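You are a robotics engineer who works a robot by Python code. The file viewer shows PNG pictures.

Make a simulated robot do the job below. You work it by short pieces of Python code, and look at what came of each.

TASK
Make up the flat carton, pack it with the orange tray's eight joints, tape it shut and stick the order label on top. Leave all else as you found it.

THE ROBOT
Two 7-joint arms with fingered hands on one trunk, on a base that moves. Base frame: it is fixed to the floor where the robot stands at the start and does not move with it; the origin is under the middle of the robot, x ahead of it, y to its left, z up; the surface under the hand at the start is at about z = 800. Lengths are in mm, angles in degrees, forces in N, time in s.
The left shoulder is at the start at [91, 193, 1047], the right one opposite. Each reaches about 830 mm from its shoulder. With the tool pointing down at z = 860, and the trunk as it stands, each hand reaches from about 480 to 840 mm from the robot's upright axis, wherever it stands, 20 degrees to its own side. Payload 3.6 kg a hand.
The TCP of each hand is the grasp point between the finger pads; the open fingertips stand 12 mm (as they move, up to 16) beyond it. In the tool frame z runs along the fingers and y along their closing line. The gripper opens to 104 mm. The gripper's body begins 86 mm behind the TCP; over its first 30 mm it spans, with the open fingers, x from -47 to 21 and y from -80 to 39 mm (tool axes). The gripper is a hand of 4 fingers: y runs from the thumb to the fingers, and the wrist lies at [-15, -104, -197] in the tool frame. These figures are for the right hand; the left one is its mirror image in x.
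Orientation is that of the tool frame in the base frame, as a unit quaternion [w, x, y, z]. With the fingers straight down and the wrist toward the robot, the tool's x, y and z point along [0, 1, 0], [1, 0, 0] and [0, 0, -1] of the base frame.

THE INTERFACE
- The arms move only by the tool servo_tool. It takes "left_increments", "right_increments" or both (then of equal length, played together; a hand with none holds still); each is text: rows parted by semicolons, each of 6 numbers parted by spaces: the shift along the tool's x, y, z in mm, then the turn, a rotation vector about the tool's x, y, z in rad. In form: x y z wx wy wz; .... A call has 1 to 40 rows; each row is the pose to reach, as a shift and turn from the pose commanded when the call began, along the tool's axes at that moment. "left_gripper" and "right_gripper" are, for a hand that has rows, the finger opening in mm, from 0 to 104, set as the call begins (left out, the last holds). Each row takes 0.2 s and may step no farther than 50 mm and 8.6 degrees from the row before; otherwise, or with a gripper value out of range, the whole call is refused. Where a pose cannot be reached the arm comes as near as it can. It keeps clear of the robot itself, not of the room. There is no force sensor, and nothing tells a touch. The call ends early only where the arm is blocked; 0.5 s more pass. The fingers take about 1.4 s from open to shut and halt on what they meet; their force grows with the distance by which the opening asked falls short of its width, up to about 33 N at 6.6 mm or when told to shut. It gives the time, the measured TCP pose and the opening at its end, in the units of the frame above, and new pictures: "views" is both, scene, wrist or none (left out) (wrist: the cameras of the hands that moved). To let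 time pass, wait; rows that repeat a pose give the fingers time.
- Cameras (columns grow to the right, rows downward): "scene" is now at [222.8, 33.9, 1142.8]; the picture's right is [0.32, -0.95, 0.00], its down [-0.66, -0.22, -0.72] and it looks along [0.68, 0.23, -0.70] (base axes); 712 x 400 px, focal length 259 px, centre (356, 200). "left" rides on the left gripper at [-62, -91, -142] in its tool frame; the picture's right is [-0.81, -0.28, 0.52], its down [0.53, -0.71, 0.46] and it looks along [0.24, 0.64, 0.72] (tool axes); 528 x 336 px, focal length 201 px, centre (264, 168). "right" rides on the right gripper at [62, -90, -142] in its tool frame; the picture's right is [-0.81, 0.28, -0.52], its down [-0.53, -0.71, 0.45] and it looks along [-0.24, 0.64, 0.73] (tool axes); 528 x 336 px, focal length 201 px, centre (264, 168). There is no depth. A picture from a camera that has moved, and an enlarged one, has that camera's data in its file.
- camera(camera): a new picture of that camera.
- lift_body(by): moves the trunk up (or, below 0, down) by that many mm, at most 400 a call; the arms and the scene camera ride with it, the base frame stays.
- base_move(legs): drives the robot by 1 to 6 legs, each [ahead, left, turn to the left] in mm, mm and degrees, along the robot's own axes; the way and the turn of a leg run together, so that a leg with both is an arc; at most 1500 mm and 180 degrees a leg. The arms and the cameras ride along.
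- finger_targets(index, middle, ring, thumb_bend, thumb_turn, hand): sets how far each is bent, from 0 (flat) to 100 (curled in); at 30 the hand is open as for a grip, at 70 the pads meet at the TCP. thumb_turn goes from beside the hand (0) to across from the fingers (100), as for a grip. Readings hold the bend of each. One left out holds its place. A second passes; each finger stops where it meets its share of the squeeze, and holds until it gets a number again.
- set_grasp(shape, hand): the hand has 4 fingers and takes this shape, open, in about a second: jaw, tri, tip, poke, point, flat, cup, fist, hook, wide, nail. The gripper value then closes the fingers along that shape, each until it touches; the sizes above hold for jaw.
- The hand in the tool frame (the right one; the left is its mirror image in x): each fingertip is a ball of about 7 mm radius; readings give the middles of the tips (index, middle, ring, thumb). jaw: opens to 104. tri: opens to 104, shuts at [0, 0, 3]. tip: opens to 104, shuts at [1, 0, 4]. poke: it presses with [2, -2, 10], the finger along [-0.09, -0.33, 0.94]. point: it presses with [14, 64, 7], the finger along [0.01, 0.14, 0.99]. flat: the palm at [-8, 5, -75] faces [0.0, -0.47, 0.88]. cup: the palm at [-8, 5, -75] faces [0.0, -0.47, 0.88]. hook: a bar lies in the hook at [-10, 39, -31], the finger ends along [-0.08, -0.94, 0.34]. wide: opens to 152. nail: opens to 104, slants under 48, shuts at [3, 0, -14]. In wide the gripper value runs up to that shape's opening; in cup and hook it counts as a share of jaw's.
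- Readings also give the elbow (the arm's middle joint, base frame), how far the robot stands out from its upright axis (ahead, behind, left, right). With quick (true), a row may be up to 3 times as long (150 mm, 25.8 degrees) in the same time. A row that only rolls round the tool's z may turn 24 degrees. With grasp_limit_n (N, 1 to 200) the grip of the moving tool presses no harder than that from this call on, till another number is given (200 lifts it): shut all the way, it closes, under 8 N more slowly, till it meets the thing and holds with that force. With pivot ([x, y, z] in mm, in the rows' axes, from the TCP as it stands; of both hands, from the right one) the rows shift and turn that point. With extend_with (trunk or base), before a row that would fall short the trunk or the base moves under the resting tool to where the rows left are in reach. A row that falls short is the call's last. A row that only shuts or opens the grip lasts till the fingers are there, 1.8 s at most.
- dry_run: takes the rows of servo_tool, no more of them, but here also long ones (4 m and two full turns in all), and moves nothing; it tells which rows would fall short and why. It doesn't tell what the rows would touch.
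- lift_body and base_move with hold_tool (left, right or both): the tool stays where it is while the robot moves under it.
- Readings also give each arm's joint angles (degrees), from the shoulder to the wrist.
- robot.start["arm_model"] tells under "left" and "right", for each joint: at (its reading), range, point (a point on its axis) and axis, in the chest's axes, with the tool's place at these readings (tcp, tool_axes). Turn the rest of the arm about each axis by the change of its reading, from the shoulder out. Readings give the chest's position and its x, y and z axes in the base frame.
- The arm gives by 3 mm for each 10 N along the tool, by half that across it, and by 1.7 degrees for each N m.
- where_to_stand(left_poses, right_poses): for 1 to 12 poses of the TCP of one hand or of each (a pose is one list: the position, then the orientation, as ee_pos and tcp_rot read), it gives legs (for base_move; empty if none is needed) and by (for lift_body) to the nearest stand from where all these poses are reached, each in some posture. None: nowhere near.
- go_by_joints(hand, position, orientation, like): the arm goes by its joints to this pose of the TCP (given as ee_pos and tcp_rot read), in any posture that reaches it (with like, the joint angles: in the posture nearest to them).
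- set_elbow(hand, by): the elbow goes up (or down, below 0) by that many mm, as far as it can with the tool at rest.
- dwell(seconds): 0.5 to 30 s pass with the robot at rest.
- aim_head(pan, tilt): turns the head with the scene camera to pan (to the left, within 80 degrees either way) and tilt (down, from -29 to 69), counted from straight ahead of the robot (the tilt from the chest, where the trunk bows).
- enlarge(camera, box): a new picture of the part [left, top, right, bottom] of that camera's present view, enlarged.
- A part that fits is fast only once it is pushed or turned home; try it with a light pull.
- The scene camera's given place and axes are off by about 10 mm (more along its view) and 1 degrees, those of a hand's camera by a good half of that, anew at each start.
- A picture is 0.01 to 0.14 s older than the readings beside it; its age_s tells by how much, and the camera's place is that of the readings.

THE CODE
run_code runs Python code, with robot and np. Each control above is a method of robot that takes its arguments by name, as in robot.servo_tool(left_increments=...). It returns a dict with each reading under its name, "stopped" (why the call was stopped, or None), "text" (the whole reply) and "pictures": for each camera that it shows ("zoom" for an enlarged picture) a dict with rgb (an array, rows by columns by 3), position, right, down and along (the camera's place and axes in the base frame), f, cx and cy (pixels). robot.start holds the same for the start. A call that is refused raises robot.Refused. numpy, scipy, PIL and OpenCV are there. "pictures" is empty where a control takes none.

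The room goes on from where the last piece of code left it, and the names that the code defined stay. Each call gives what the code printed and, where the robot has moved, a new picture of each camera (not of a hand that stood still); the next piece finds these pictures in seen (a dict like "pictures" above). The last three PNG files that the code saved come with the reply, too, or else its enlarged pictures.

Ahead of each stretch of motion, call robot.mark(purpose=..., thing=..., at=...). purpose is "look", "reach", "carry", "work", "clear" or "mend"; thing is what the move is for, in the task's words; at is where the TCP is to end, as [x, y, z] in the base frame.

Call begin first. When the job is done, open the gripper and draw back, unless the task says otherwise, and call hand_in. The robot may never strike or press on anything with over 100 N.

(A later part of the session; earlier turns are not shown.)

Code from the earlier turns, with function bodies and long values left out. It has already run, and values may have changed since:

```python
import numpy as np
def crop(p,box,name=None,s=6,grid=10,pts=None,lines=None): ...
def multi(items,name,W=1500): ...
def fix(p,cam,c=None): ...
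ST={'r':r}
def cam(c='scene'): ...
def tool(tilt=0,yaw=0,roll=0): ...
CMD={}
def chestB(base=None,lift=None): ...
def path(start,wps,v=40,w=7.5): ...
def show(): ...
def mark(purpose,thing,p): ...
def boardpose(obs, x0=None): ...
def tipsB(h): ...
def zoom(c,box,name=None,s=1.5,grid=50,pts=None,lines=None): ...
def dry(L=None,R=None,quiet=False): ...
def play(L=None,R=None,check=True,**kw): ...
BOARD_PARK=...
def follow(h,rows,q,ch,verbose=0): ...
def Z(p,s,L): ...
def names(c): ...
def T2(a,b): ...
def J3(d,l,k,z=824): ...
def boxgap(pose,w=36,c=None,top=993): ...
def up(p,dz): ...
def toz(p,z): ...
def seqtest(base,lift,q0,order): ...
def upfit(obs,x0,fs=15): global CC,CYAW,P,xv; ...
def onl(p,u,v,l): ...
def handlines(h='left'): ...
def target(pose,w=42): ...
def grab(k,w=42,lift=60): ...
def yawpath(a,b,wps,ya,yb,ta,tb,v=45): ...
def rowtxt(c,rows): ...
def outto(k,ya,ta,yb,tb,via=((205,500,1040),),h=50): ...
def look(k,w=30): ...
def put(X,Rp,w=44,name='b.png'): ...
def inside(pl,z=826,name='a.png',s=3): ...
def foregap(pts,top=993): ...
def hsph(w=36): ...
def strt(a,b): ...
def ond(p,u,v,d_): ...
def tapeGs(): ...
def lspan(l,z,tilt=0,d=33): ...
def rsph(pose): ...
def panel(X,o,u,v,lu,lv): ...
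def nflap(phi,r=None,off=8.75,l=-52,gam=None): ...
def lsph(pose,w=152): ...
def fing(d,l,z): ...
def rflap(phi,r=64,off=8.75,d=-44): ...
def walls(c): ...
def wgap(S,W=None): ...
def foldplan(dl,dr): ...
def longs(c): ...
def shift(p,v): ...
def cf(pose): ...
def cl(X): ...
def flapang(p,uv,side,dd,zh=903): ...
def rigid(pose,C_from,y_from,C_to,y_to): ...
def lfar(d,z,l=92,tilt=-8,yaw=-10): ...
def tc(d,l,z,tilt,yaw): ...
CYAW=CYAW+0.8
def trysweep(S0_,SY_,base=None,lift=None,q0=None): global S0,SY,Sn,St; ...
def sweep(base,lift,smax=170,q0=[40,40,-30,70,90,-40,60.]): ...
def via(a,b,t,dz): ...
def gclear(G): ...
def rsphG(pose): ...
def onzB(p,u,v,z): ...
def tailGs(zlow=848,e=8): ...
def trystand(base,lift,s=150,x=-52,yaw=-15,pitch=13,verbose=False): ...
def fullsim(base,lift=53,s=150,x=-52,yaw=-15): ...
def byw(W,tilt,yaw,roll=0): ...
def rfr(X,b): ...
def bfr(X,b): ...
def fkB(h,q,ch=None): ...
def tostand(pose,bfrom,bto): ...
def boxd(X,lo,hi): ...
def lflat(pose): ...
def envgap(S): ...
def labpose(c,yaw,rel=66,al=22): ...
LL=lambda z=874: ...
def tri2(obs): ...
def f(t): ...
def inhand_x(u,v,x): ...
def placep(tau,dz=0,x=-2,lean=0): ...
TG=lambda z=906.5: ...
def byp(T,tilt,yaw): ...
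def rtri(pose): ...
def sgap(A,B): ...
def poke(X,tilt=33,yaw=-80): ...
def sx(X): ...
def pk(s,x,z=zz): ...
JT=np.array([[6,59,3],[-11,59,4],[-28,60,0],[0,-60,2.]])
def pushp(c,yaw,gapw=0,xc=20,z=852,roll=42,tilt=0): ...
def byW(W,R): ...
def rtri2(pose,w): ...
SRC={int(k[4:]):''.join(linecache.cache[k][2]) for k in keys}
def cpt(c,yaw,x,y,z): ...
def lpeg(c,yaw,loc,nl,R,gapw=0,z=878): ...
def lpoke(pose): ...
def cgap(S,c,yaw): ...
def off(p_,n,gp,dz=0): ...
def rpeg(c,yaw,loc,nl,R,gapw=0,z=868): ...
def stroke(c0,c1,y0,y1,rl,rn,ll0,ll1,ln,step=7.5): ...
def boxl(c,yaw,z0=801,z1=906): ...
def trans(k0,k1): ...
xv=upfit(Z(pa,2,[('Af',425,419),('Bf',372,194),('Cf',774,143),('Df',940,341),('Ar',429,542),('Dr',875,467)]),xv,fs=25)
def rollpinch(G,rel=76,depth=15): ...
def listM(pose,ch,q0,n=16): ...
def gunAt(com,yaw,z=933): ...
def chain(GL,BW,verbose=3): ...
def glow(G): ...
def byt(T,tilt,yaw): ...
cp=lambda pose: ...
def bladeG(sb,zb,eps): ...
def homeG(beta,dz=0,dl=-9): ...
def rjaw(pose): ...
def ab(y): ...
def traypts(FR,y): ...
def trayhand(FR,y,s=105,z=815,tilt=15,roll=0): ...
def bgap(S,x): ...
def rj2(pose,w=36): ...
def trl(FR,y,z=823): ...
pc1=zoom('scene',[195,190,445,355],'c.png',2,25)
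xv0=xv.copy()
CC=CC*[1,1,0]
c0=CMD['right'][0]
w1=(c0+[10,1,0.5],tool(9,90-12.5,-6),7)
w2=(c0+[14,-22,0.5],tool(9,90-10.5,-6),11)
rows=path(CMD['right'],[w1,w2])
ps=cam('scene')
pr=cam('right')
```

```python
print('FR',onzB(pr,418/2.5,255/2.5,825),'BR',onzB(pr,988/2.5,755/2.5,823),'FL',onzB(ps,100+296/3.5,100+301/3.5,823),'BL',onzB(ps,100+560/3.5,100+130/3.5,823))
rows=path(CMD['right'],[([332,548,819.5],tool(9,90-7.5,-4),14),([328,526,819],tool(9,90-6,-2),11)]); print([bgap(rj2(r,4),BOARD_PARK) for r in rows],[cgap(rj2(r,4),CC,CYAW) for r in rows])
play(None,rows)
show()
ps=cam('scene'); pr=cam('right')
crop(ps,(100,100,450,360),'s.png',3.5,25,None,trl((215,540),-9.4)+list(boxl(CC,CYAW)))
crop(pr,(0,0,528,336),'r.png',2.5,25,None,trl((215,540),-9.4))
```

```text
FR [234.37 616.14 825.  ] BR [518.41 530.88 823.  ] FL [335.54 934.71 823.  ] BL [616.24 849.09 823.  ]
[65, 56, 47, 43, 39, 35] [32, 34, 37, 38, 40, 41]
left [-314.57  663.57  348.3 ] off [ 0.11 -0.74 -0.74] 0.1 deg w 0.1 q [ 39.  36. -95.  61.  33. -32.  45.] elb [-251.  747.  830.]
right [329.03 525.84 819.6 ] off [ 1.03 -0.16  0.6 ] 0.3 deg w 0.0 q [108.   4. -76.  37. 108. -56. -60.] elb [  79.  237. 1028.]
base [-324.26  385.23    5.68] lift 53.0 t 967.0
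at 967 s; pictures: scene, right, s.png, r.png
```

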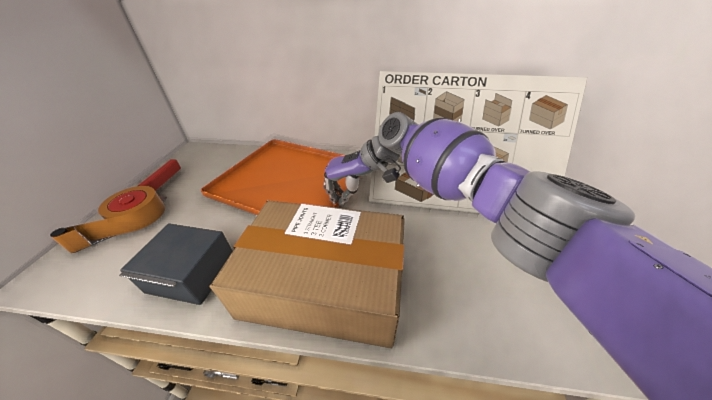

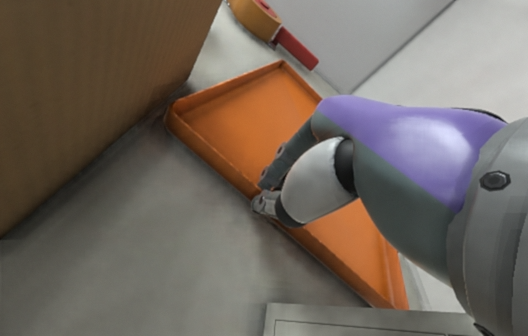

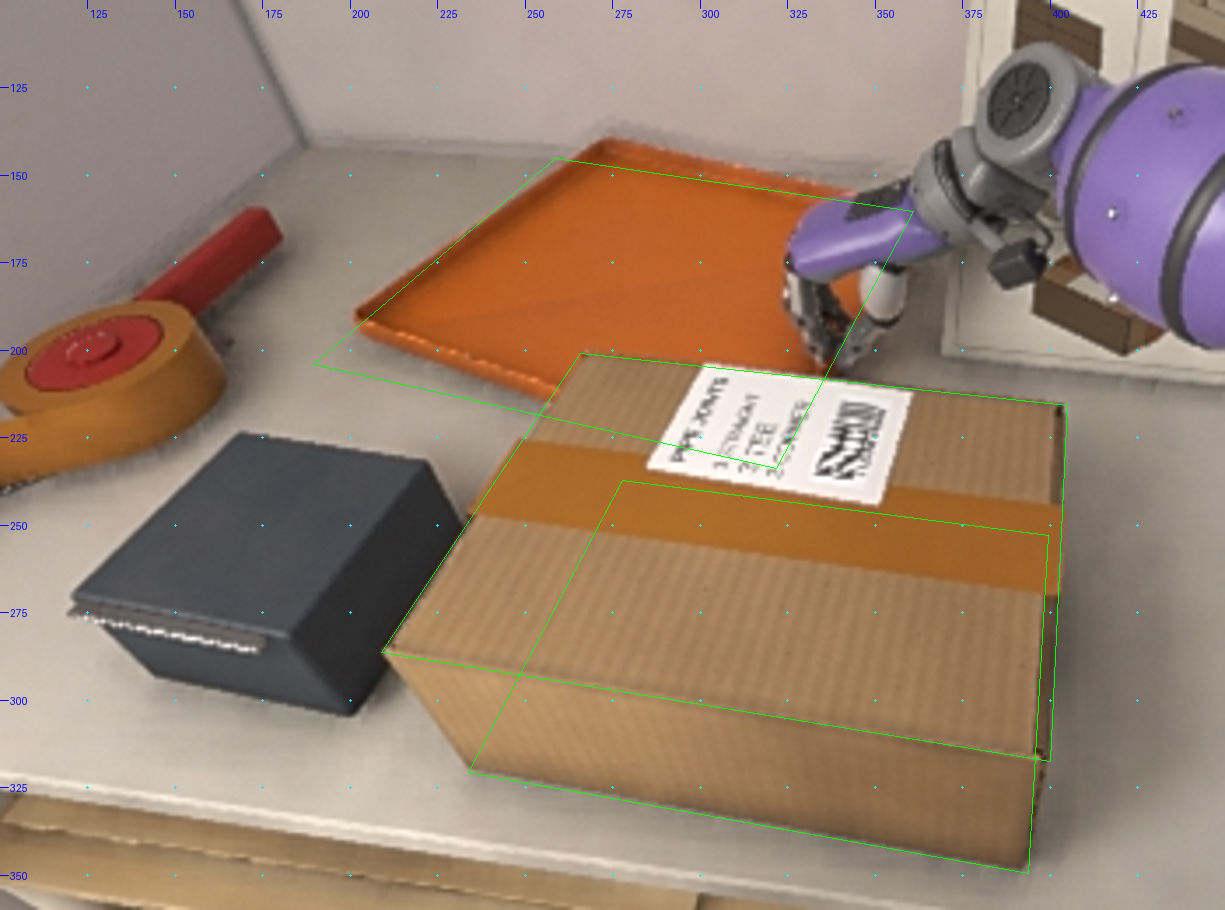

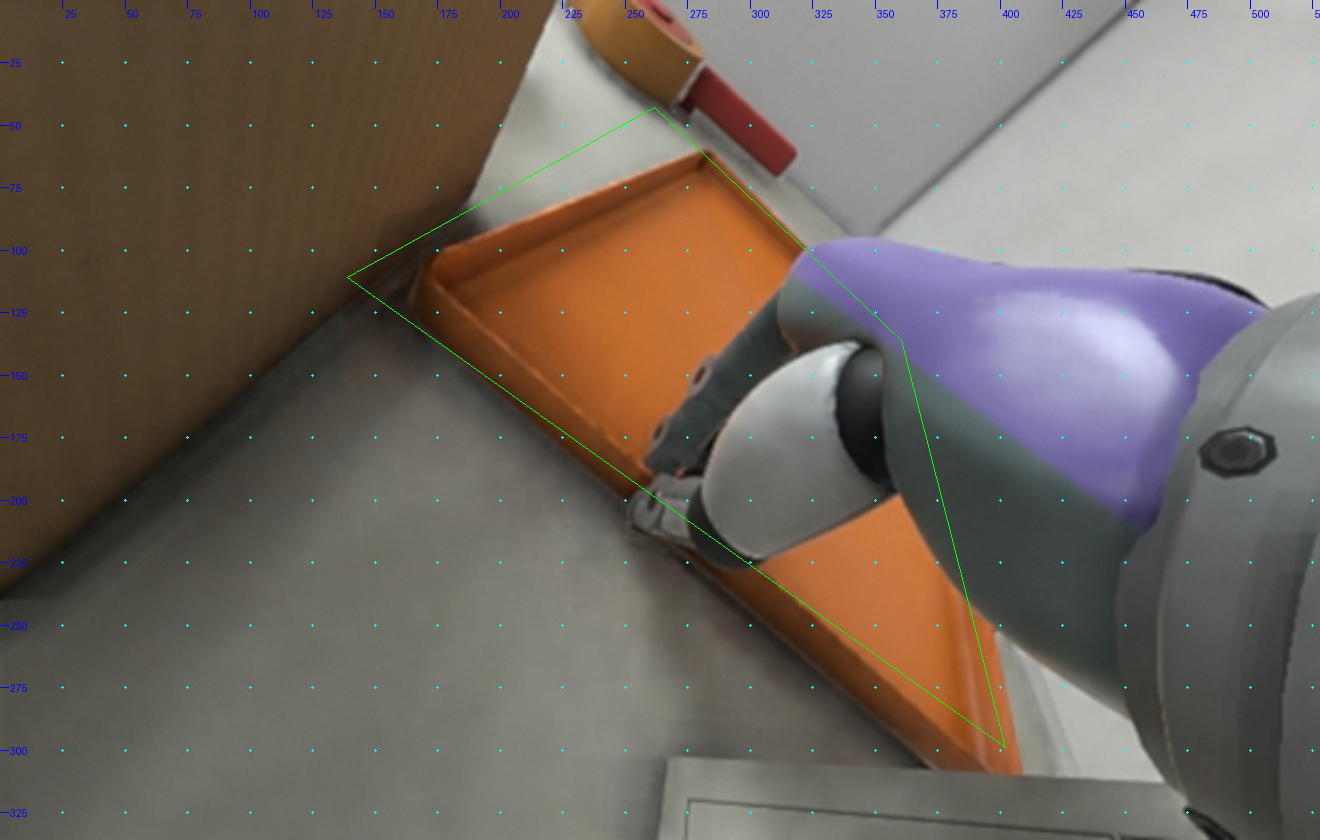

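```python
c={n:onzB(ps,100+u/3.5,100+v/3.5,823) for n,(u,v) in dict(FL=(354,315),BL=(606,138)).items()}; c['FR']=onzB(pr,425/2.5,256/2.5,823); c['FLw']=onzB(pr,706/2.5,150/2.5,823)
print({k:v.round(0) for k,v in c.items()},'centre',((c['FR']+c['BL'])/2).round(0))
S0=fix(robot.start['pictures']['scene'],'scene')
crop(S0,(0,0,712,400),'s0.png',2,50,None,trl((215,540),-9.4))
pics=[k for k,v in globals().items() if isinstance(v,dict) and 'rgb' in v]; print(pics)
```

```text
{'FL': array([325., 881., 823.]), 'BL': array([605., 798., 823.]), 'FR': array([225., 566., 823.]), 'FLw': array([323., 883., 823.])} centre [415. 682. 823.]
['S0', 'P2', 'P3', 'L3', 'P4', 'Z3', 'P5', 'R5', 'L5', 'P6', 'R6', 'L6', 'ZG1', 'ZG2', 'pg', 'Bp', 'Rg2', 'Sp', 'Z1', 'Z2', 'p1', 'Zs', 'Zr', 'p', 'Zl', 'pl', 'pr', 'ps', 'z1', 'zs', 'zl', 'z3', 'z4', 'z5', 'zr', 'ZCl', 'ZCr', 'Zg', 'ZG3', 'ZG4', 'ZG5', 'ZW', 'ZG6', 'ZG7', 'S2', 'ZW2', 'ZG8', 'Rg0', 'ZG9', 'Rg1', 'ZG10', 'ZC1', 'ZC1l', 'Rg3', 'ZG11', 'Rg4', 'Rg5', 'ZG12', 'ZH', 'Rg6', 'Rg7', 'ZH2', 'Ll', 'ZC2', 'ZC3', 'ZL3', 'ZHa', 'ZLa', 'ZT1', 'ZT2', 'ZLb', 'ZHb', 'pz', 'pz2', 'pz3', 'pzc', 'pt1', 'pt2', 'pt3', 'pt4', 'pc', 'prc', 'pli', 'z2', 'z6', 'p2', 'p3', 'pc2', 'pa', 'pb', 'pc_', 'pc1', 'pg1']
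at 967 s; pictures: s0.png
```

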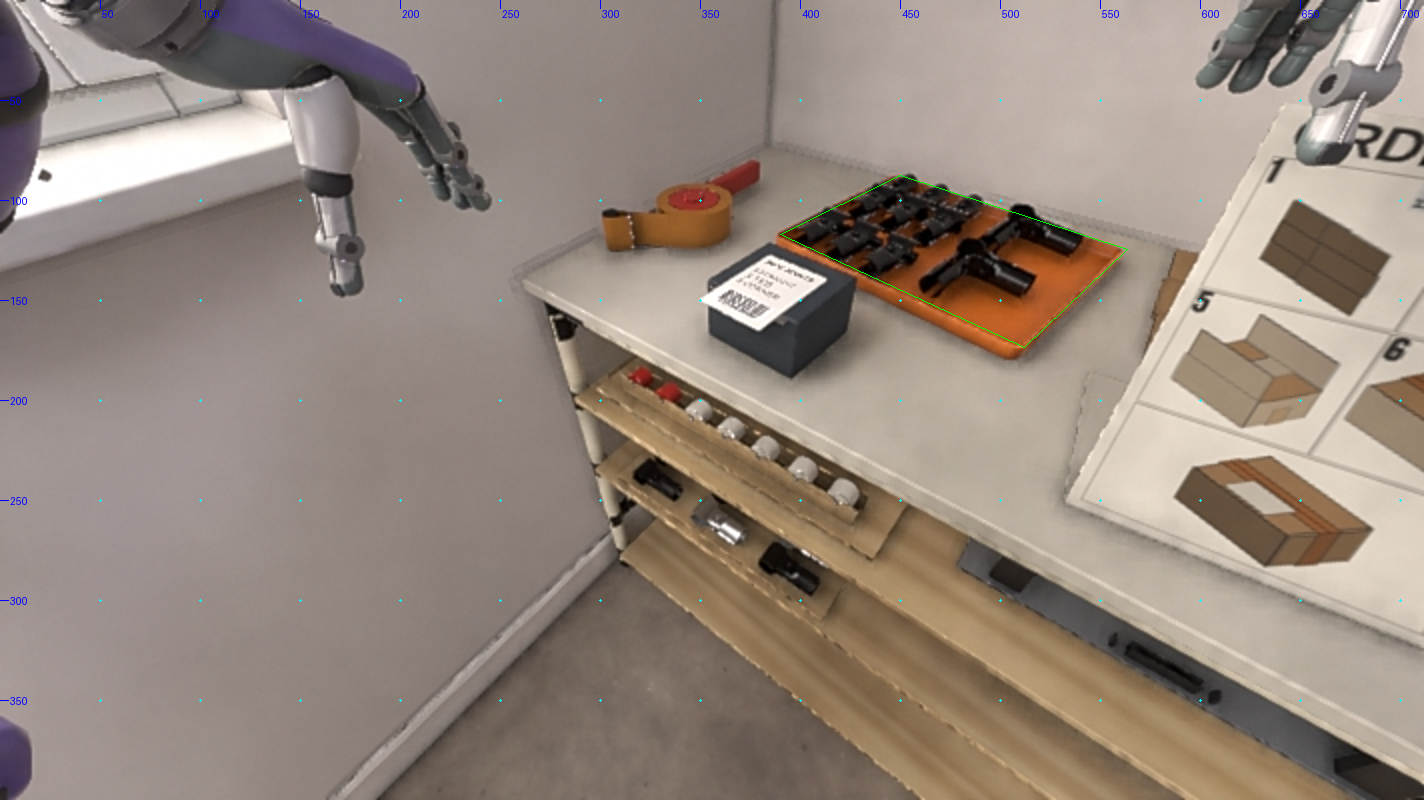

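```python
CE=np.array([114.,574,0]); YE=0.3
pre=pushp(CC,CYAW,gapw=22,z=866,roll=35,tilt=5,xc=10); con=pushp(CC,CYAW,z=860,roll=35,tilt=5,xc=10); end=pushp(CE,YE,z=860,roll=35,tilt=5,xc=10)
c0=CMD['right'][0]
r1=[CMD['right']]*2+path(CMD['right'],[(c0+[-2,0,40],None,14)])
r2=path(r1[-1],[(c0+[-18,-5,125],tool(8,75,0),34),(pre[0]+[40,12,105],pre[1],42),(pre[0]+[6,0,40],pre[1],32),(*pre,20),(*con,11)])
r3=path(con,[(*end,12)])
print([cgap(rjaw(r),CC,CYAW) for r in r2]); print([bgap(rjaw(r),BOARD_PARK) for r in r1+r2]); print(len(r2))
out=follow('right',r1+r2+r3,np.array(ST['r']['right_joint angles']),chestB(),verbose=4)
dry(None,r1+r2+r3)
```

```text
[94, 90, 86, 67, 50, 35, 27, 28, 30, 34, 37, 42, 47, 53, 34, 21, 21, 21, 21, 21, 14, 7, -1]
[18, 18, 23, 29, 36, 56, 77, 99, 116, 106, 100, 99, 103, 113, 124, 135, 147, 160, 174, 173, 172, 171, 166, 163, 160, 159, 159, 158]
23
   0 [328. 526. 819.] err 0 0 q [108.   4. -75.  38. 107. -56. -59.] elb [  80.  236. 1024.] wr [323. 392. 998.]
   4 [326. 526. 859.] err 0 0 q [111.   7. -73.  44. 104. -59. -53.] elb [  84.  225. 1039.] wr [ 321.  392. 1038.]
   8 [296. 506. 946.] err 0 0 q [117.  20. -75.  72.  94. -55. -14.] elb [  86.  151. 1074.] wr [ 268.  371. 1122.]
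   12 [242. 448. 956.] err 0 0 q [114.  40. -76. 106.  70. -50.  40.] elb [  48.   47. 1066.] wr [ 173.  304. 1113.]
   16 [187. 389. 966.] err 0 0 q [108.  54. -70. 130.  51. -62.  85.] elb [   0.  -14. 1054.] wr [  77.  260. 1112.]
   20 [137. 352. 928.] err 14 2 q [ 95.  61. -65. 141.  42. -67. 102.] elb [ -39.  -42. 1028.] wr [  31.  235. 1075.]
   24 [120. 348. 866.] err 18 2 q [ 71.  60. -55. 141.  28. -64.  97.] elb [-77. -44. 969.] wr [  16.  228. 1006.]
   28 [121. 380. 860.] err 10 1 q [ 64.  48. -50. 141.  22. -74.  93.] elb [-69.  -2. 915.] wr [   7.  264. 1002.]
   32 [124. 421. 860.] err 0 0 q [ 66.  39. -53. 140.  17. -80.  91.] elb [-51.  41. 891.] wr [   1.  302. 1004.]
   33 [125. 432. 860.] err 0 0 q [ 67.  37. -53. 139.  17. -81.  91.] elb [-46.  51. 887.] wr [   2.  311. 1004.]
right hand would fall short: row 21, 22, 23, 24, 25, 26, 27 (row 21: joint 4 at its end (1 is at the shoulder); short by 13.0 mm and 0.0 degrees; another posture of the arm reaches the last pose; with extend_with the robot looks for a place from which the rows are in reach)
at 967 s; pictures: scene
```

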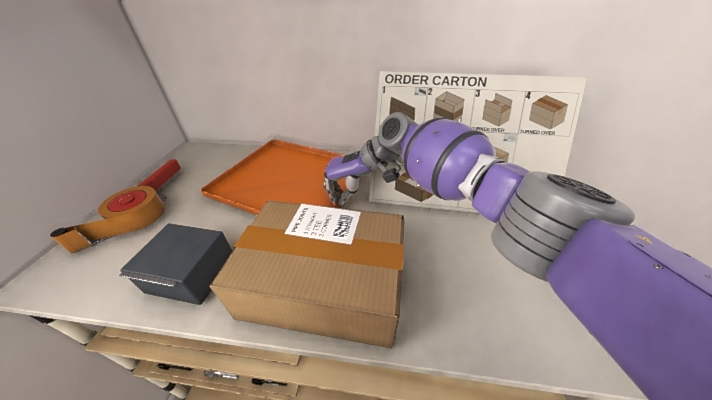

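```python
for roll,tilt in ((35,-8),(35,-14),(28,-12)):
    pre=pushp(CC,CYAW,gapw=20,z=862,roll=roll,tilt=tilt,xc=12); con=pushp(CC,CYAW,z=857,roll=roll,tilt=tilt,xc=12); end=pushp(CE,YE,z=857,roll=roll,tilt=tilt,xc=12)
    r2=path(r1[-1],[(c0+[-18,-5,125],tool(8,75,0),34),(pre[0]+[45,12,110],pre[1],42),(pre[0]+[6,0,40],pre[1],32),(*pre,20),(*con,11)])
    r3=path(con,[(*end,12)])
    print(roll,tilt,[cgap(rjaw(r),CC,CYAW) for r in r2],min(bgap(rjaw(r),BOARD_PARK) for r in r1+r2),(con[0]+JT@con[1].T).round(0).tolist())
    out=follow('right',r1+r2+r3,np.array(ST['r']['right_joint angles']),chestB()); print(np.max([o[0] for o in out],0).round(0),np.min([o[0] for o in out],0).round(0))
    dry(None,r1+r2+r3)
```

```text
35 -8 [94, 90, 86, 69, 54, 41, 33, 32, 36, 40, 45, 50, 55, 53, 52, 33, 18, 19, 19, 19, 19, 9, 0] 18 [[182.0, 371.0, 850.0], [179.0, 358.0, 840.0], [178.0, 342.0, 833.0], [63.0, 376.0, 864.0]]
[118.  63. -70. 140. 107. -53. 109.] [ 94.   4. -76.  38.  38. -71. -59.]
every row is in reach
35 -14 [94, 90, 86, 70, 56, 44, 36, 34, 37, 41, 46, 51, 56, 54, 47, 46, 28, 16, 19, 19, 19, 19, 10, -1] 18 [[181.0, 371.0, 844.0], [177.0, 358.0, 834.0], [175.0, 342.0, 827.0], [64.0, 376.0, 870.0]]
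[118.  63. -70. 137. 107. -55. 109.] [ 97.   4. -77.  38.  47. -71. -59.]
every row is in reach
28 -12 [94, 90, 86, 69, 54, 42, 35, 36, 40, 44, 49, 54, 59, 51, 50, 30, 16, 19, 19, 19, 20, 10, 0] 18 [[181.0, 371.0, 846.0], [178.0, 357.0, 837.0], [176.0, 340.0, 832.0], [64.0, 376.0, 868.0]]
[119.  59. -73. 137. 107. -55. 108.] [103.   4. -80.  38.  48. -77. -59.]
every row is in reach
at 967 s; pictures: scene
```

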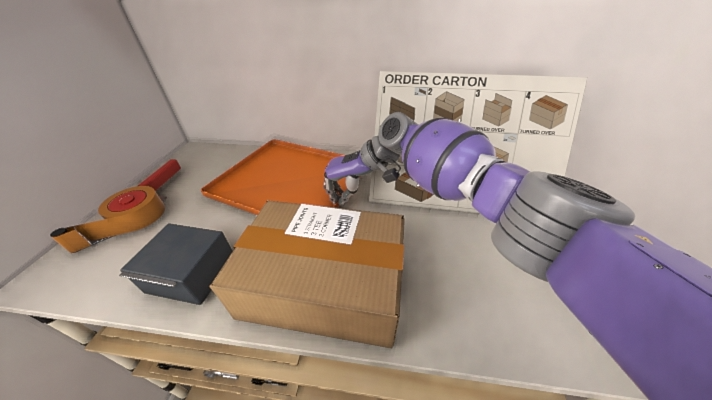

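```python
mark('clear','orange tray',r1[-1][0])
play(None,r1,gr=30)
mark('reach','carton',con[0])
play(None,r2,gr=104)
mark('work','carton',end[0])
play(None,path(CMD['right'],[(*end,12)]))
show()
ps=cam('scene'); pr=cam('right')
crop(ps,(100,100,450,360),'s.png',4,25,None,trl((215,540),-9.4)+list(boxl(CE,YE)))
```

```text
left [-314.57  663.57  348.3 ] off [ 0.11 -0.74 -0.74] 0.1 deg w 0.1 q [ 39.  36. -95.  61.  33. -32.  45.] elb [-251.  747.  830.]
right [127.35 431.23 857.7 ] off [ 0.14 -0.48  0.02] 0.4 deg w 96.9 q [120.  42. -98. 129.  50. -66. 117.] elb [  45.   42. 1076.]
base [-324.26  385.23    5.67] lift 53.0 t 976.0
at 976 s; pictures: scene, right, s.png
```

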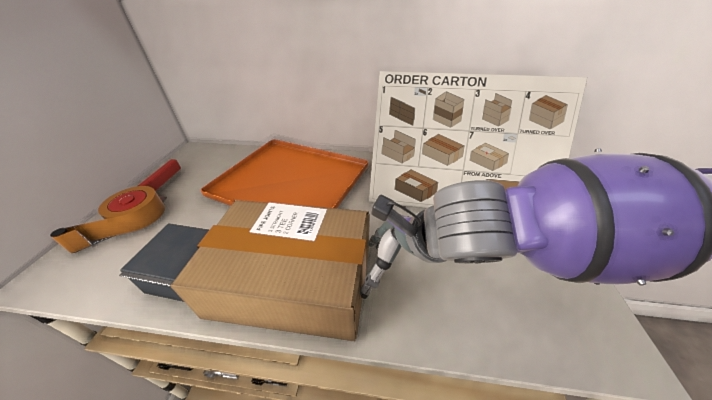

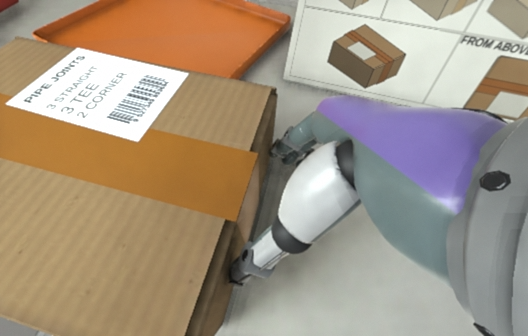

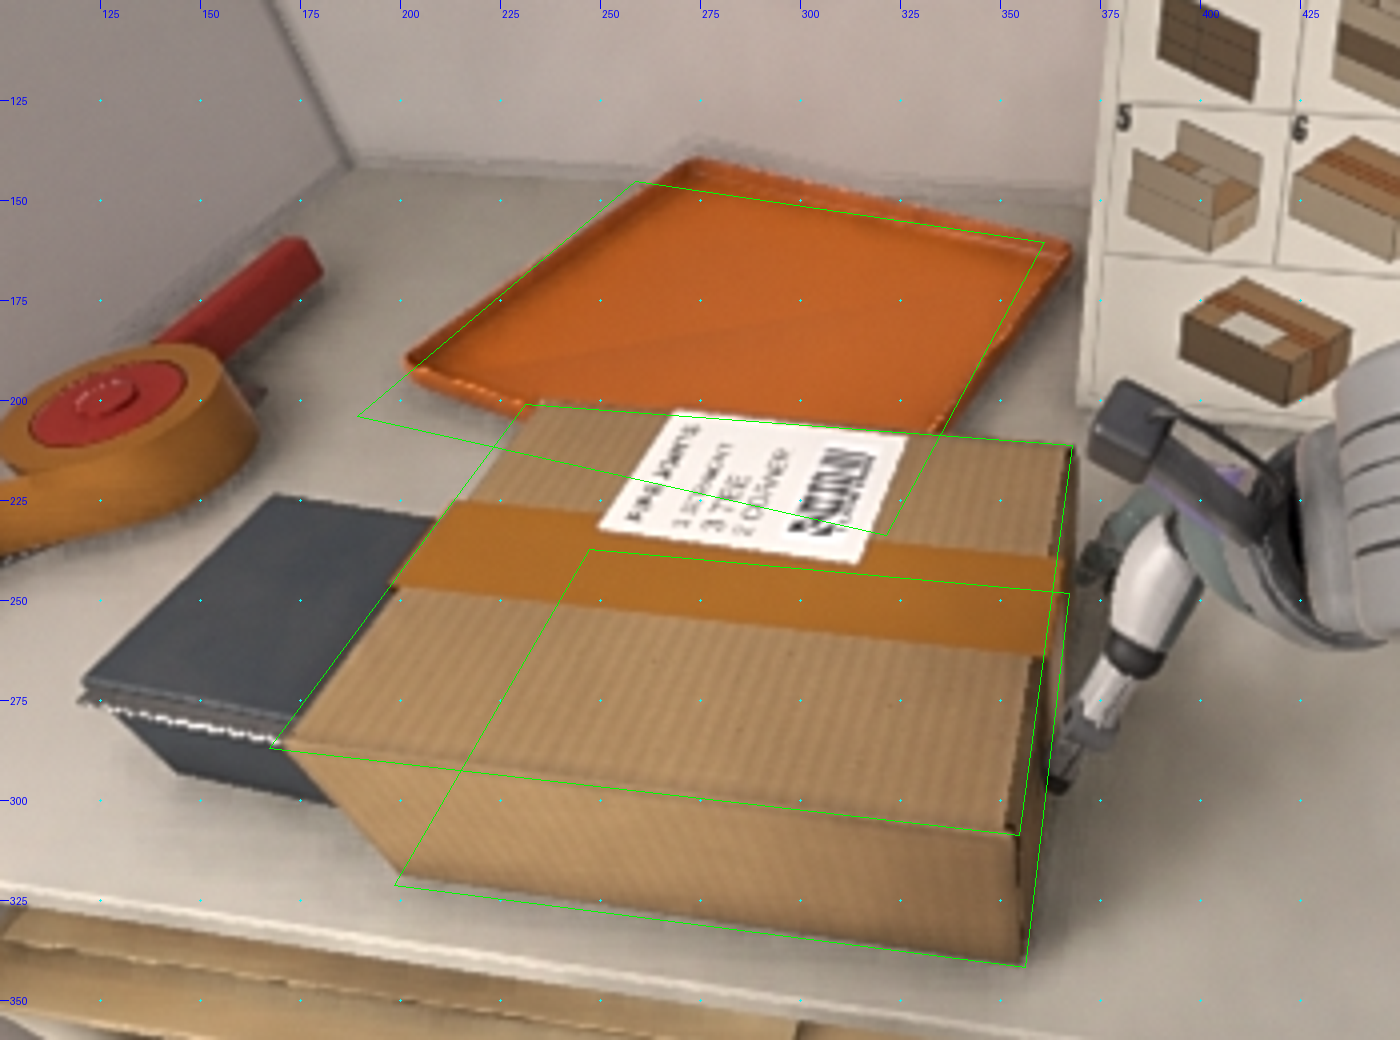

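```python
c={n:onzB(ps,100+u/4,100+v/4,823) for n,(u,v) in dict(FL=(402,357),BL=(697,156),BR=(1074,243)).items()}; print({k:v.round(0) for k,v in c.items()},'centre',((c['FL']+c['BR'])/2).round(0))
print('carton right wall',onzB(ps,100+1022/4,100+962/4,801),onzB(ps,100+1020/4,100+830/4,905),onzB(ps,100+1076/4,100+447/4,905),onzB(pr,277,88,905))
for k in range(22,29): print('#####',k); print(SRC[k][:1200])
pb=zoom('scene',[350,55,610,215],'b.png',2,25)
```

```text
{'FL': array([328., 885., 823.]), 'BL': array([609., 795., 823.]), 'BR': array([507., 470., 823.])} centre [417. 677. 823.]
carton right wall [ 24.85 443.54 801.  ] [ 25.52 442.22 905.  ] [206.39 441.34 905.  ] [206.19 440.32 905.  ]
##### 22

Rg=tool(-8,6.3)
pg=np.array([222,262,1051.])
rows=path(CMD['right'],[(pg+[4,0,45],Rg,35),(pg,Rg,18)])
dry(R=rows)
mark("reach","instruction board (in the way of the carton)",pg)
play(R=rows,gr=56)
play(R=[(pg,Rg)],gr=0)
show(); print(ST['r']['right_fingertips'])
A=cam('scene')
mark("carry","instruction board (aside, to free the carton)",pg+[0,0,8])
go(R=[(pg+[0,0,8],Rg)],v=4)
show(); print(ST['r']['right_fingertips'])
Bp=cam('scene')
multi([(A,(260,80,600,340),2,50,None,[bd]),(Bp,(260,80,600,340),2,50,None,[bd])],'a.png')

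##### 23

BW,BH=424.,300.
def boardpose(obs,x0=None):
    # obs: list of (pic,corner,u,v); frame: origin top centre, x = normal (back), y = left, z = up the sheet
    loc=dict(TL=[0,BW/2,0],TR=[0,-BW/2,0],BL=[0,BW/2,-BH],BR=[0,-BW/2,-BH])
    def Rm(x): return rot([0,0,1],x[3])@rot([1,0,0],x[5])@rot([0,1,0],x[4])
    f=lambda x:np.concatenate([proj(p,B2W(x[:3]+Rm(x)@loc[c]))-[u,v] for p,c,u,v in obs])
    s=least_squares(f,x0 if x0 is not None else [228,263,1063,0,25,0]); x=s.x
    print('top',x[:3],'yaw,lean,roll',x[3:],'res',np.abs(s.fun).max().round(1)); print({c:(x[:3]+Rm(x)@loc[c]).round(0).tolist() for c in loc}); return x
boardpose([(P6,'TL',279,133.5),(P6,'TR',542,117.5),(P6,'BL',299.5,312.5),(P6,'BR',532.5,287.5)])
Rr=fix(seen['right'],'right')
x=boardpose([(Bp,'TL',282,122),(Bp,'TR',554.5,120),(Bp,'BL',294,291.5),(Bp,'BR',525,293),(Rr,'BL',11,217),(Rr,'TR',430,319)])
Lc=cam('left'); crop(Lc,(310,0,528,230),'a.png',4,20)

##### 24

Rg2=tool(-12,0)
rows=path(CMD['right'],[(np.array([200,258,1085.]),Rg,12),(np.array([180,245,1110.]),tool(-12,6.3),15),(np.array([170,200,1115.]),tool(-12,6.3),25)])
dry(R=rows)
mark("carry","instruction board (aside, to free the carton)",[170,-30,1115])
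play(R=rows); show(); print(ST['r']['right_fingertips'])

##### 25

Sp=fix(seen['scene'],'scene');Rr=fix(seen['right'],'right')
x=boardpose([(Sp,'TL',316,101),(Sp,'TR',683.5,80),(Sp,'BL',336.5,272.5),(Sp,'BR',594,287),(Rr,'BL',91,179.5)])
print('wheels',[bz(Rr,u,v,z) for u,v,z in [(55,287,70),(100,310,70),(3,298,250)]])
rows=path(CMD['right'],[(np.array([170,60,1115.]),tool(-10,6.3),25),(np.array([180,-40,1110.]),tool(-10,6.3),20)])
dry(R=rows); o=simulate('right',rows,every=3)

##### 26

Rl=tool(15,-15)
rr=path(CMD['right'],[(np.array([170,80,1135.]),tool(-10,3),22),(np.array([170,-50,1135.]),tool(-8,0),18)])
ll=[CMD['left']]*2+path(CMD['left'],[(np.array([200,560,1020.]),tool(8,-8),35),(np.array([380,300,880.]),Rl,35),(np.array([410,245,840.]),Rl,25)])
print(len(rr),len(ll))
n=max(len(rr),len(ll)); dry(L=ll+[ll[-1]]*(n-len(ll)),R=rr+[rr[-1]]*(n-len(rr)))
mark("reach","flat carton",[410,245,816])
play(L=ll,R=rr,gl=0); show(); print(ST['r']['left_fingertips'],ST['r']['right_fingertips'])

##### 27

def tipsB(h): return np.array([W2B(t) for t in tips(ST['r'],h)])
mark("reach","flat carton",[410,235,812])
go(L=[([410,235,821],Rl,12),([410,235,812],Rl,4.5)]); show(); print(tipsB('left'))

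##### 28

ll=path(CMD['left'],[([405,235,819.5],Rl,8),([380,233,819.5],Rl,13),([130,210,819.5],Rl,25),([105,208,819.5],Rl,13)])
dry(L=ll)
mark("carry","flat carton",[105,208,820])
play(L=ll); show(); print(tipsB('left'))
at 978 s; pictures: b.png
```

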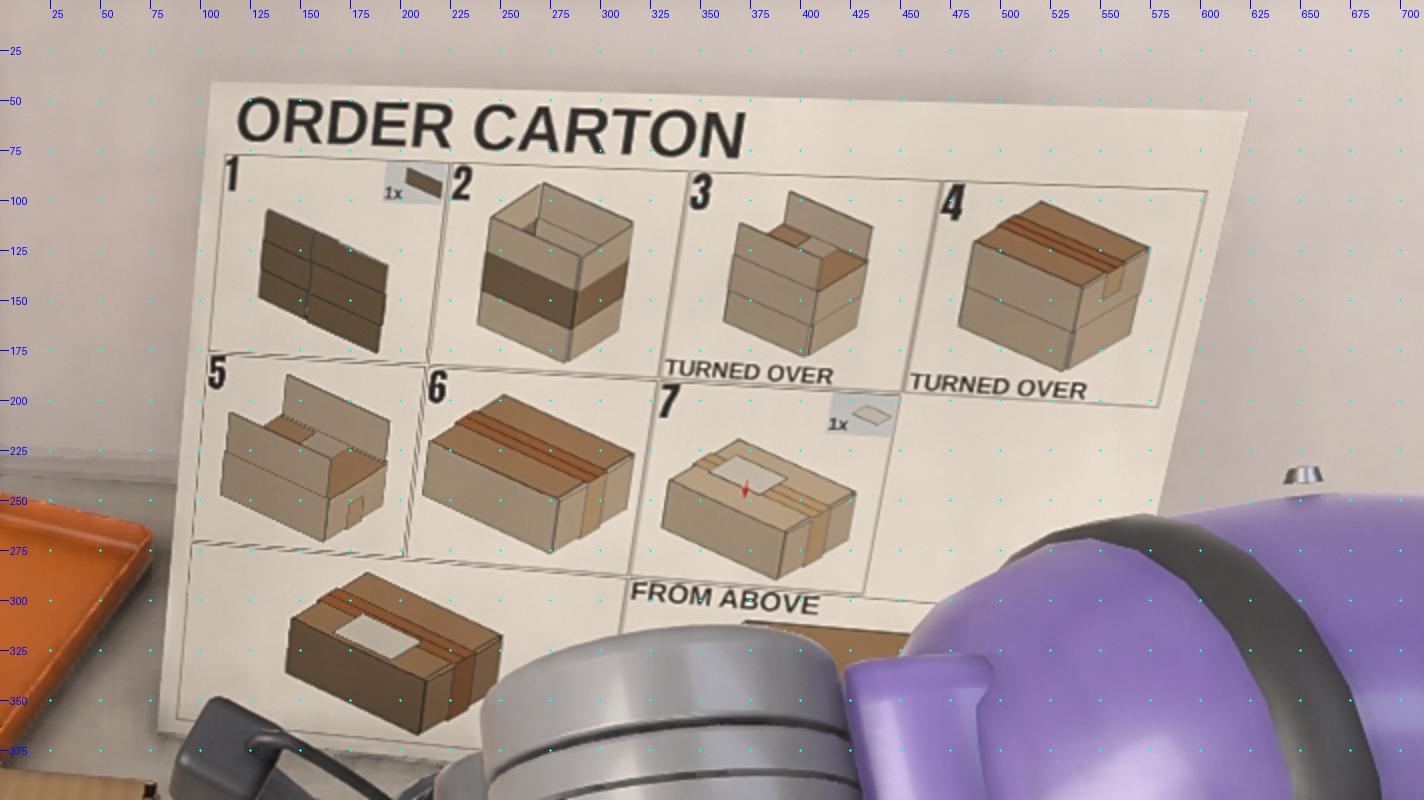

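```python
xb=boardpose([(pb,'TL',211/2,82/2),(pb,'TR',1248/2,111/2),(pb,'BL',158/2,733/2),(pr,'BL',283.5,79)],BOARD_PARK)
print(BOARD_PARK)
CC=np.array([116.,573.5,0]); CYAW=-0.2
Rgb=tool(12,xb[3]+2); pgb=np.array([xb[0]-7,xb[1]-1,xb[2]-12])
c0=CMD['right'][0]
ra=path(CMD['right'],[(c0+[2,-22,10],None,14),([190,350,980],tool(0,0,20),40),([330,275,1090],tool(10,0,5),45),(pgb+[-12,0,48],Rgb,38),(pgb,Rgb,17)])
print([bgap(rj2(r,56),xb) for r in ra],[cgap(rjaw(r),CC,CYAW) for r in ra])
out=follow('right',ra,np.array(ST['r']['right_joint angles']),chestB(),verbose=3); dry(None,ra)
print((pgb+np.array([[6,35,4],[-27,35,0],[0,-35,3],[8,42,-52]])@Rgb.T).round(0))
```

```text
top [ 493.24  235.25 1064.54] yaw,lean,roll [-1.72 30.91  0.14] res 0.4
{'TL': [500.0, 447.0, 1065.0], 'TR': [487.0, 23.0, 1064.0], 'BL': [346.0, 452.0, 808.0], 'BR': [333.0, 29.0, 807.0]}
[ 486.91  235.75 1064.16   -1.74   29.87    0.37]
[173, 173, 171, 171, 172, 174, 162, 150, 139, 127, 115, 85, 56, 32, 35, 23, 14, 15] [9, 20, 35, 51, 79, 109, 133, 157, 182, 209, 240, 259, 283, 309, 338, 332, 327, 323]
   0 [128. 421. 863.] err 0 0 q [119.  44. -97. 130.  51. -66. 115.] elb [  39.   31. 1078.] wr [  56.  318. 1048.]
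   3 [160. 380. 924.] err 0 0 q [125.  50. -91. 130.  60. -69. 102.] elb [  19.    3. 1106.] wr [  71.  288. 1108.]
   6 [ 218.  335. 1002.] err 0 0 q [133.  52. -84. 121.  67. -75.  84.] elb [   9.   -5. 1136.] wr [ 107.  264. 1183.]
   9 [ 302.  290. 1068.] err 0 0 q [137.  47. -81. 102.  67. -79.  65.] elb [  23.   17. 1158.] wr [ 171.  249. 1245.]
   12 [ 402.  255. 1095.] err 0 0 q [136.  37. -80.  74.  64. -74.  44.] elb [  50.   64. 1164.] wr [ 262.  232. 1268.]
   15 [ 478.  234. 1085.] err 0 0 q [134.  24. -78.  43.  64. -65.  26.] elb [  75.  131. 1163.] wr [ 335.  219. 1256.]
   17 [ 486.  234. 1053.] err 0 0 q [131.  24. -77.  43.  62. -62.  26.] elb [  79.  131. 1145.] wr [ 343.  219. 1224.]
every row is in reach
[[ 521.  240. 1056.]
 [ 521.  207. 1060.]
 [ 453.  234. 1042.]
 [ 516.  242. 1112.]]
at 980 s; pictures: scene, right
```

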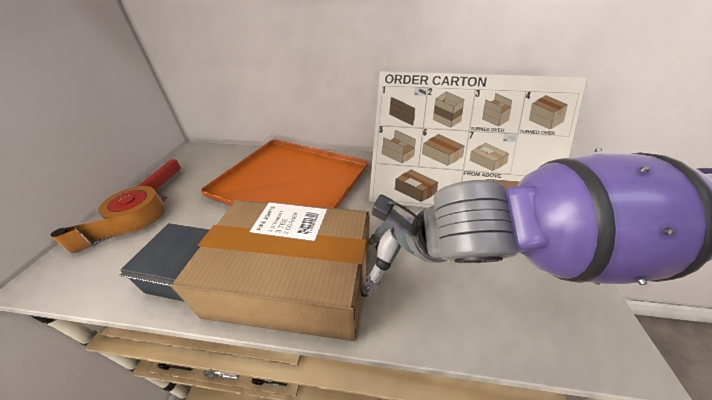

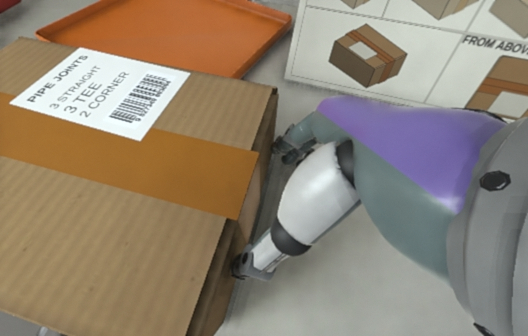

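```python
def lean2(a,t,front=339.5,l=236,yw=6,dx=2,r=288): return (np.array([front+r*np.sin(np.radians(a))+dx,l,803+r*np.cos(np.radians(a))]),tool(t,yw))
gp=lean2(30.5,10,dx=0)
ra=path(CMD['right'],[(c0+[2,-22,10],None,14),([190,350,980],tool(0,0,20),40),([330,275,1090],tool(10,2,5),45),(gp[0]+[-10,0,48],gp[1],38),(*gp,17)])
print(gp[0],[bgap(rj2(r,56),xb) for r in ra[-6:]])
mark('reach','instruction board',gp[0])
play(None,ra[:2]); play(None,ra[2:],gr=56)
show()
ps=cam('scene'); pr=cam('right')
multi([(ps,(340,20,640,260),3,25),(pr,(0,0,528,336),1.6,25)],'a.png',1800)
print(tipsB('right'))
```

```text
[ 485.67  236.   1051.15] [54, 30, 33, 21, 12, 15]
left [-314.57  663.57  348.2 ] off [ 0.11 -0.74 -0.84] 0.1 deg w 0.1 q [ 39.  36. -95.  61.  33. -32.  45.] elb [-251.  747.  830.]
right [ 485.97  234.58 1052.  ] off [ 0.3  -1.42  0.85] 0.2 deg w 55.1 q [134.  23. -86.  37.  78. -58.  16.] elb [  76.  135. 1159.]
base [-324.26  385.23    5.68] lift 53.0 t 984.7
[[ 520.54  244.06 1054.72]
 [ 521.98  227.32 1054.25]
 [ 524.27  210.47 1058.81]
 [ 451.86  231.19 1042.58]]
at 985 s; pictures: scene, right, a.png
```

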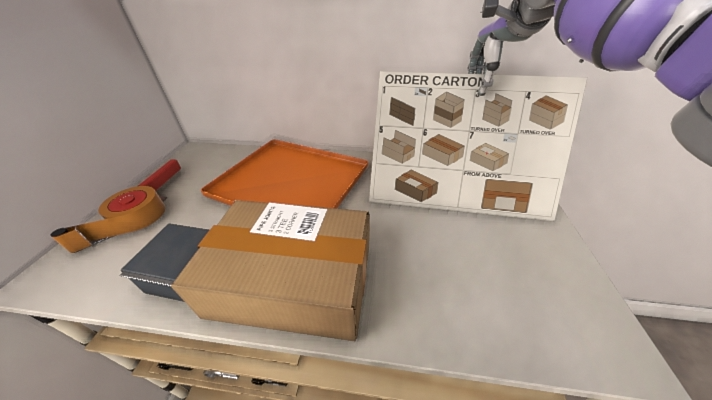

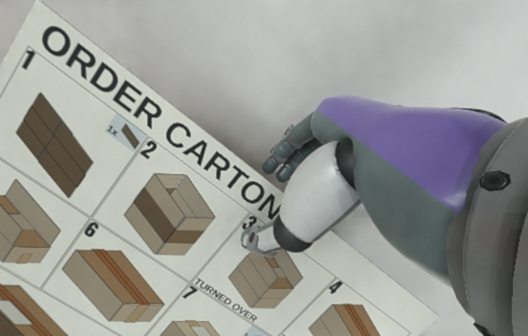

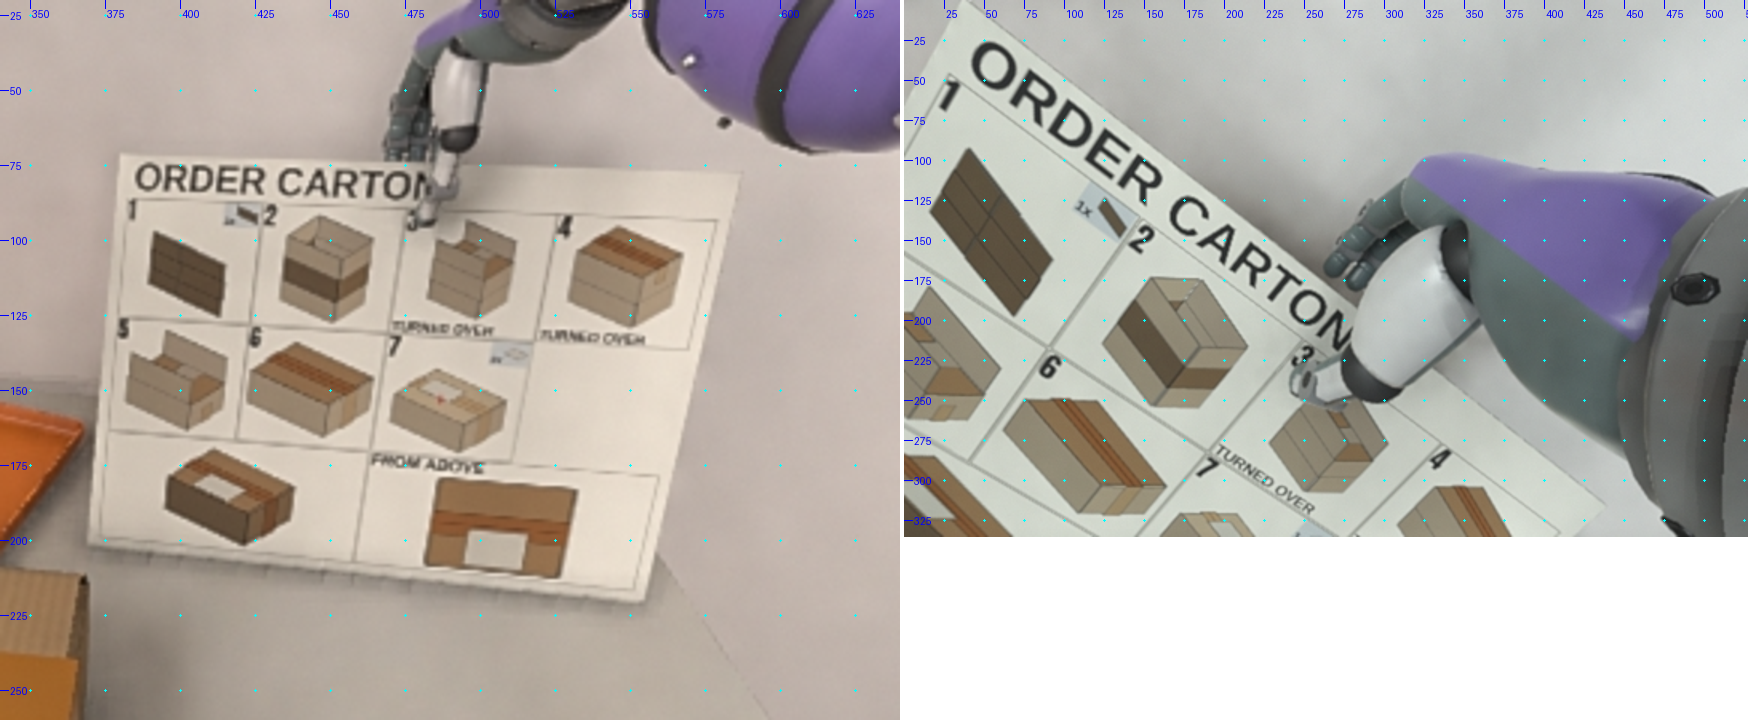

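```python
xb=boardpose([(ps,'TL',340+120/3,20+153/3),(ps,'TR',340+742/3,20+171/3),(ps,'BL',340+88/3,20+545/3),(ps,'BR',340+643/3,20+601/3),(pr,'TL',38,0),(pr,'TR',437,316)],xb)
mark('carry','instruction board (back to its place)',[225,220,1050])
rr=[CMD['right']]*3+path(CMD['right'],[lean2(28,8,dx=-3,r=286)+(8,),lean2(22,2,dx=-3,r=286,yw=7)+(13,),lean2(15,-5,dx=-3,r=286,yw=8)+(12,)])
play(None,rr,gr=13)
play(None,[CMD['right']],gr=0)
show()
ps=cam('scene'); pr=cam('right')
multi([(ps,(340,20,640,260),3,25),(pr,(0,0,528,336),1.6,25)],'a.png',1800)
print(tipsB('right'))
```

```text
top [ 492.44  235.6  1063.11] yaw,lean,roll [-2.23 29.58  0.1 ] res 1.5
{'TL': [501.0, 447.0, 1063.0], 'TR': [484.0, 24.0, 1063.0], 'BL': [353.0, 454.0, 803.0], 'BR': [336.0, 30.0, 802.0]}
left [-314.51  663.7   348.2 ] off [ 0.17 -0.61 -0.84] 0.1 deg w 0.1 q [ 39.  36. -95.  61.  32. -32.  45.] elb [-248.  752.  829.]
right [ 409.68  235.39 1079.9 ] off [-0.84 -0.61  0.65] 0.2 deg w 3.8 q [141.  25. -88.  43.  86. -78.  16.] elb [  65.  128. 1191.]
base [-324.26  385.23    5.67] lift 53.0 t 990.5
[[ 418.73  250.31 1075.34]
 [ 417.22  227.27 1076.27]
 [ 418.34  208.85 1080.04]
 [ 406.82  239.63 1079.48]]
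at 990 s; pictures: scene, right, a.png
```

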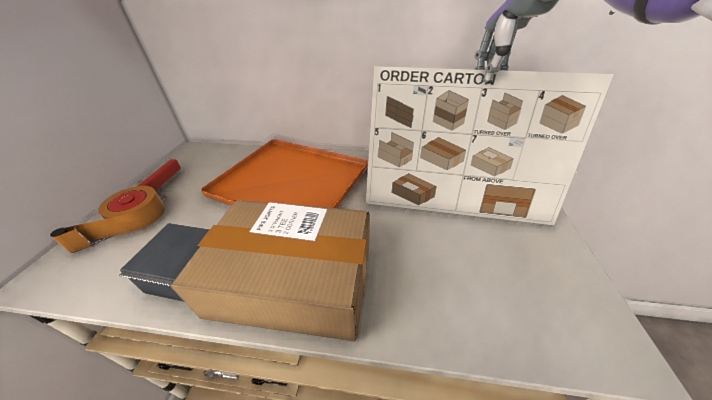

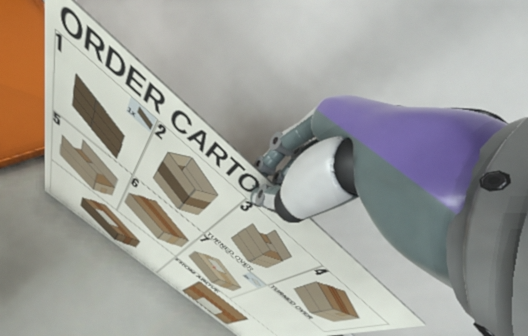

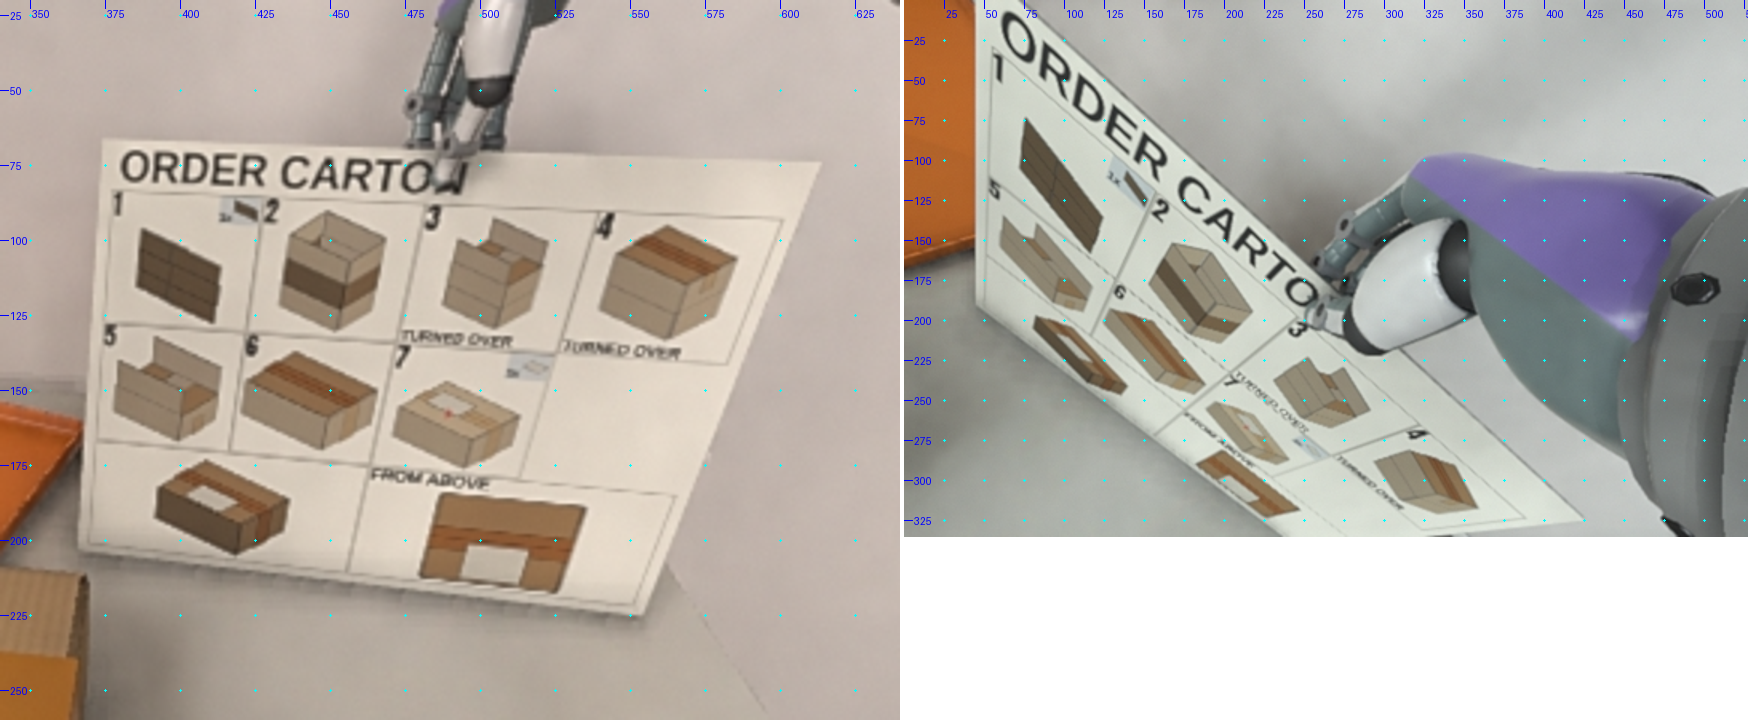

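```python
c0=CMD['right'][0]
play(None,path(CMD['right'],[(c0+[-4,-2,16],tool(-6,9),8),([375,215,1104],tool(-8,10),16),([305,203,1104],tool(-8,11),20)]))
show()
ps=cam('scene'); pr=cam('right')
multi([(ps,(340,20,712,290),3,25),(pr,(0,0,528,336),1.4,25)],'a.png',1900)
print(tipsB('right'))
```

```text
left [-314.48  663.61  348.2 ] off [ 0.21 -0.71 -0.84] 0.1 deg w 0.1 q [ 40.  37. -95.  62.  32. -32.  45.] elb [-251.  752.  827.]
right [ 304.64  204.48 1105.6 ] off [-0.36  1.48  1.6 ] 0.3 deg w 2.2 q [147.  45. -87.  77.  89. -87.  27.] elb [  14.   25. 1196.]
base [-324.26  385.23    5.68] lift 53.0 t 993.0
[[ 314.81  211.79 1101.74]
 [ 312.39  196.74 1101.6 ]
 [ 312.86  179.09 1105.87]
 [ 303.44  207.41 1104.79]]
at 993 s; pictures: scene, right, a.png
```

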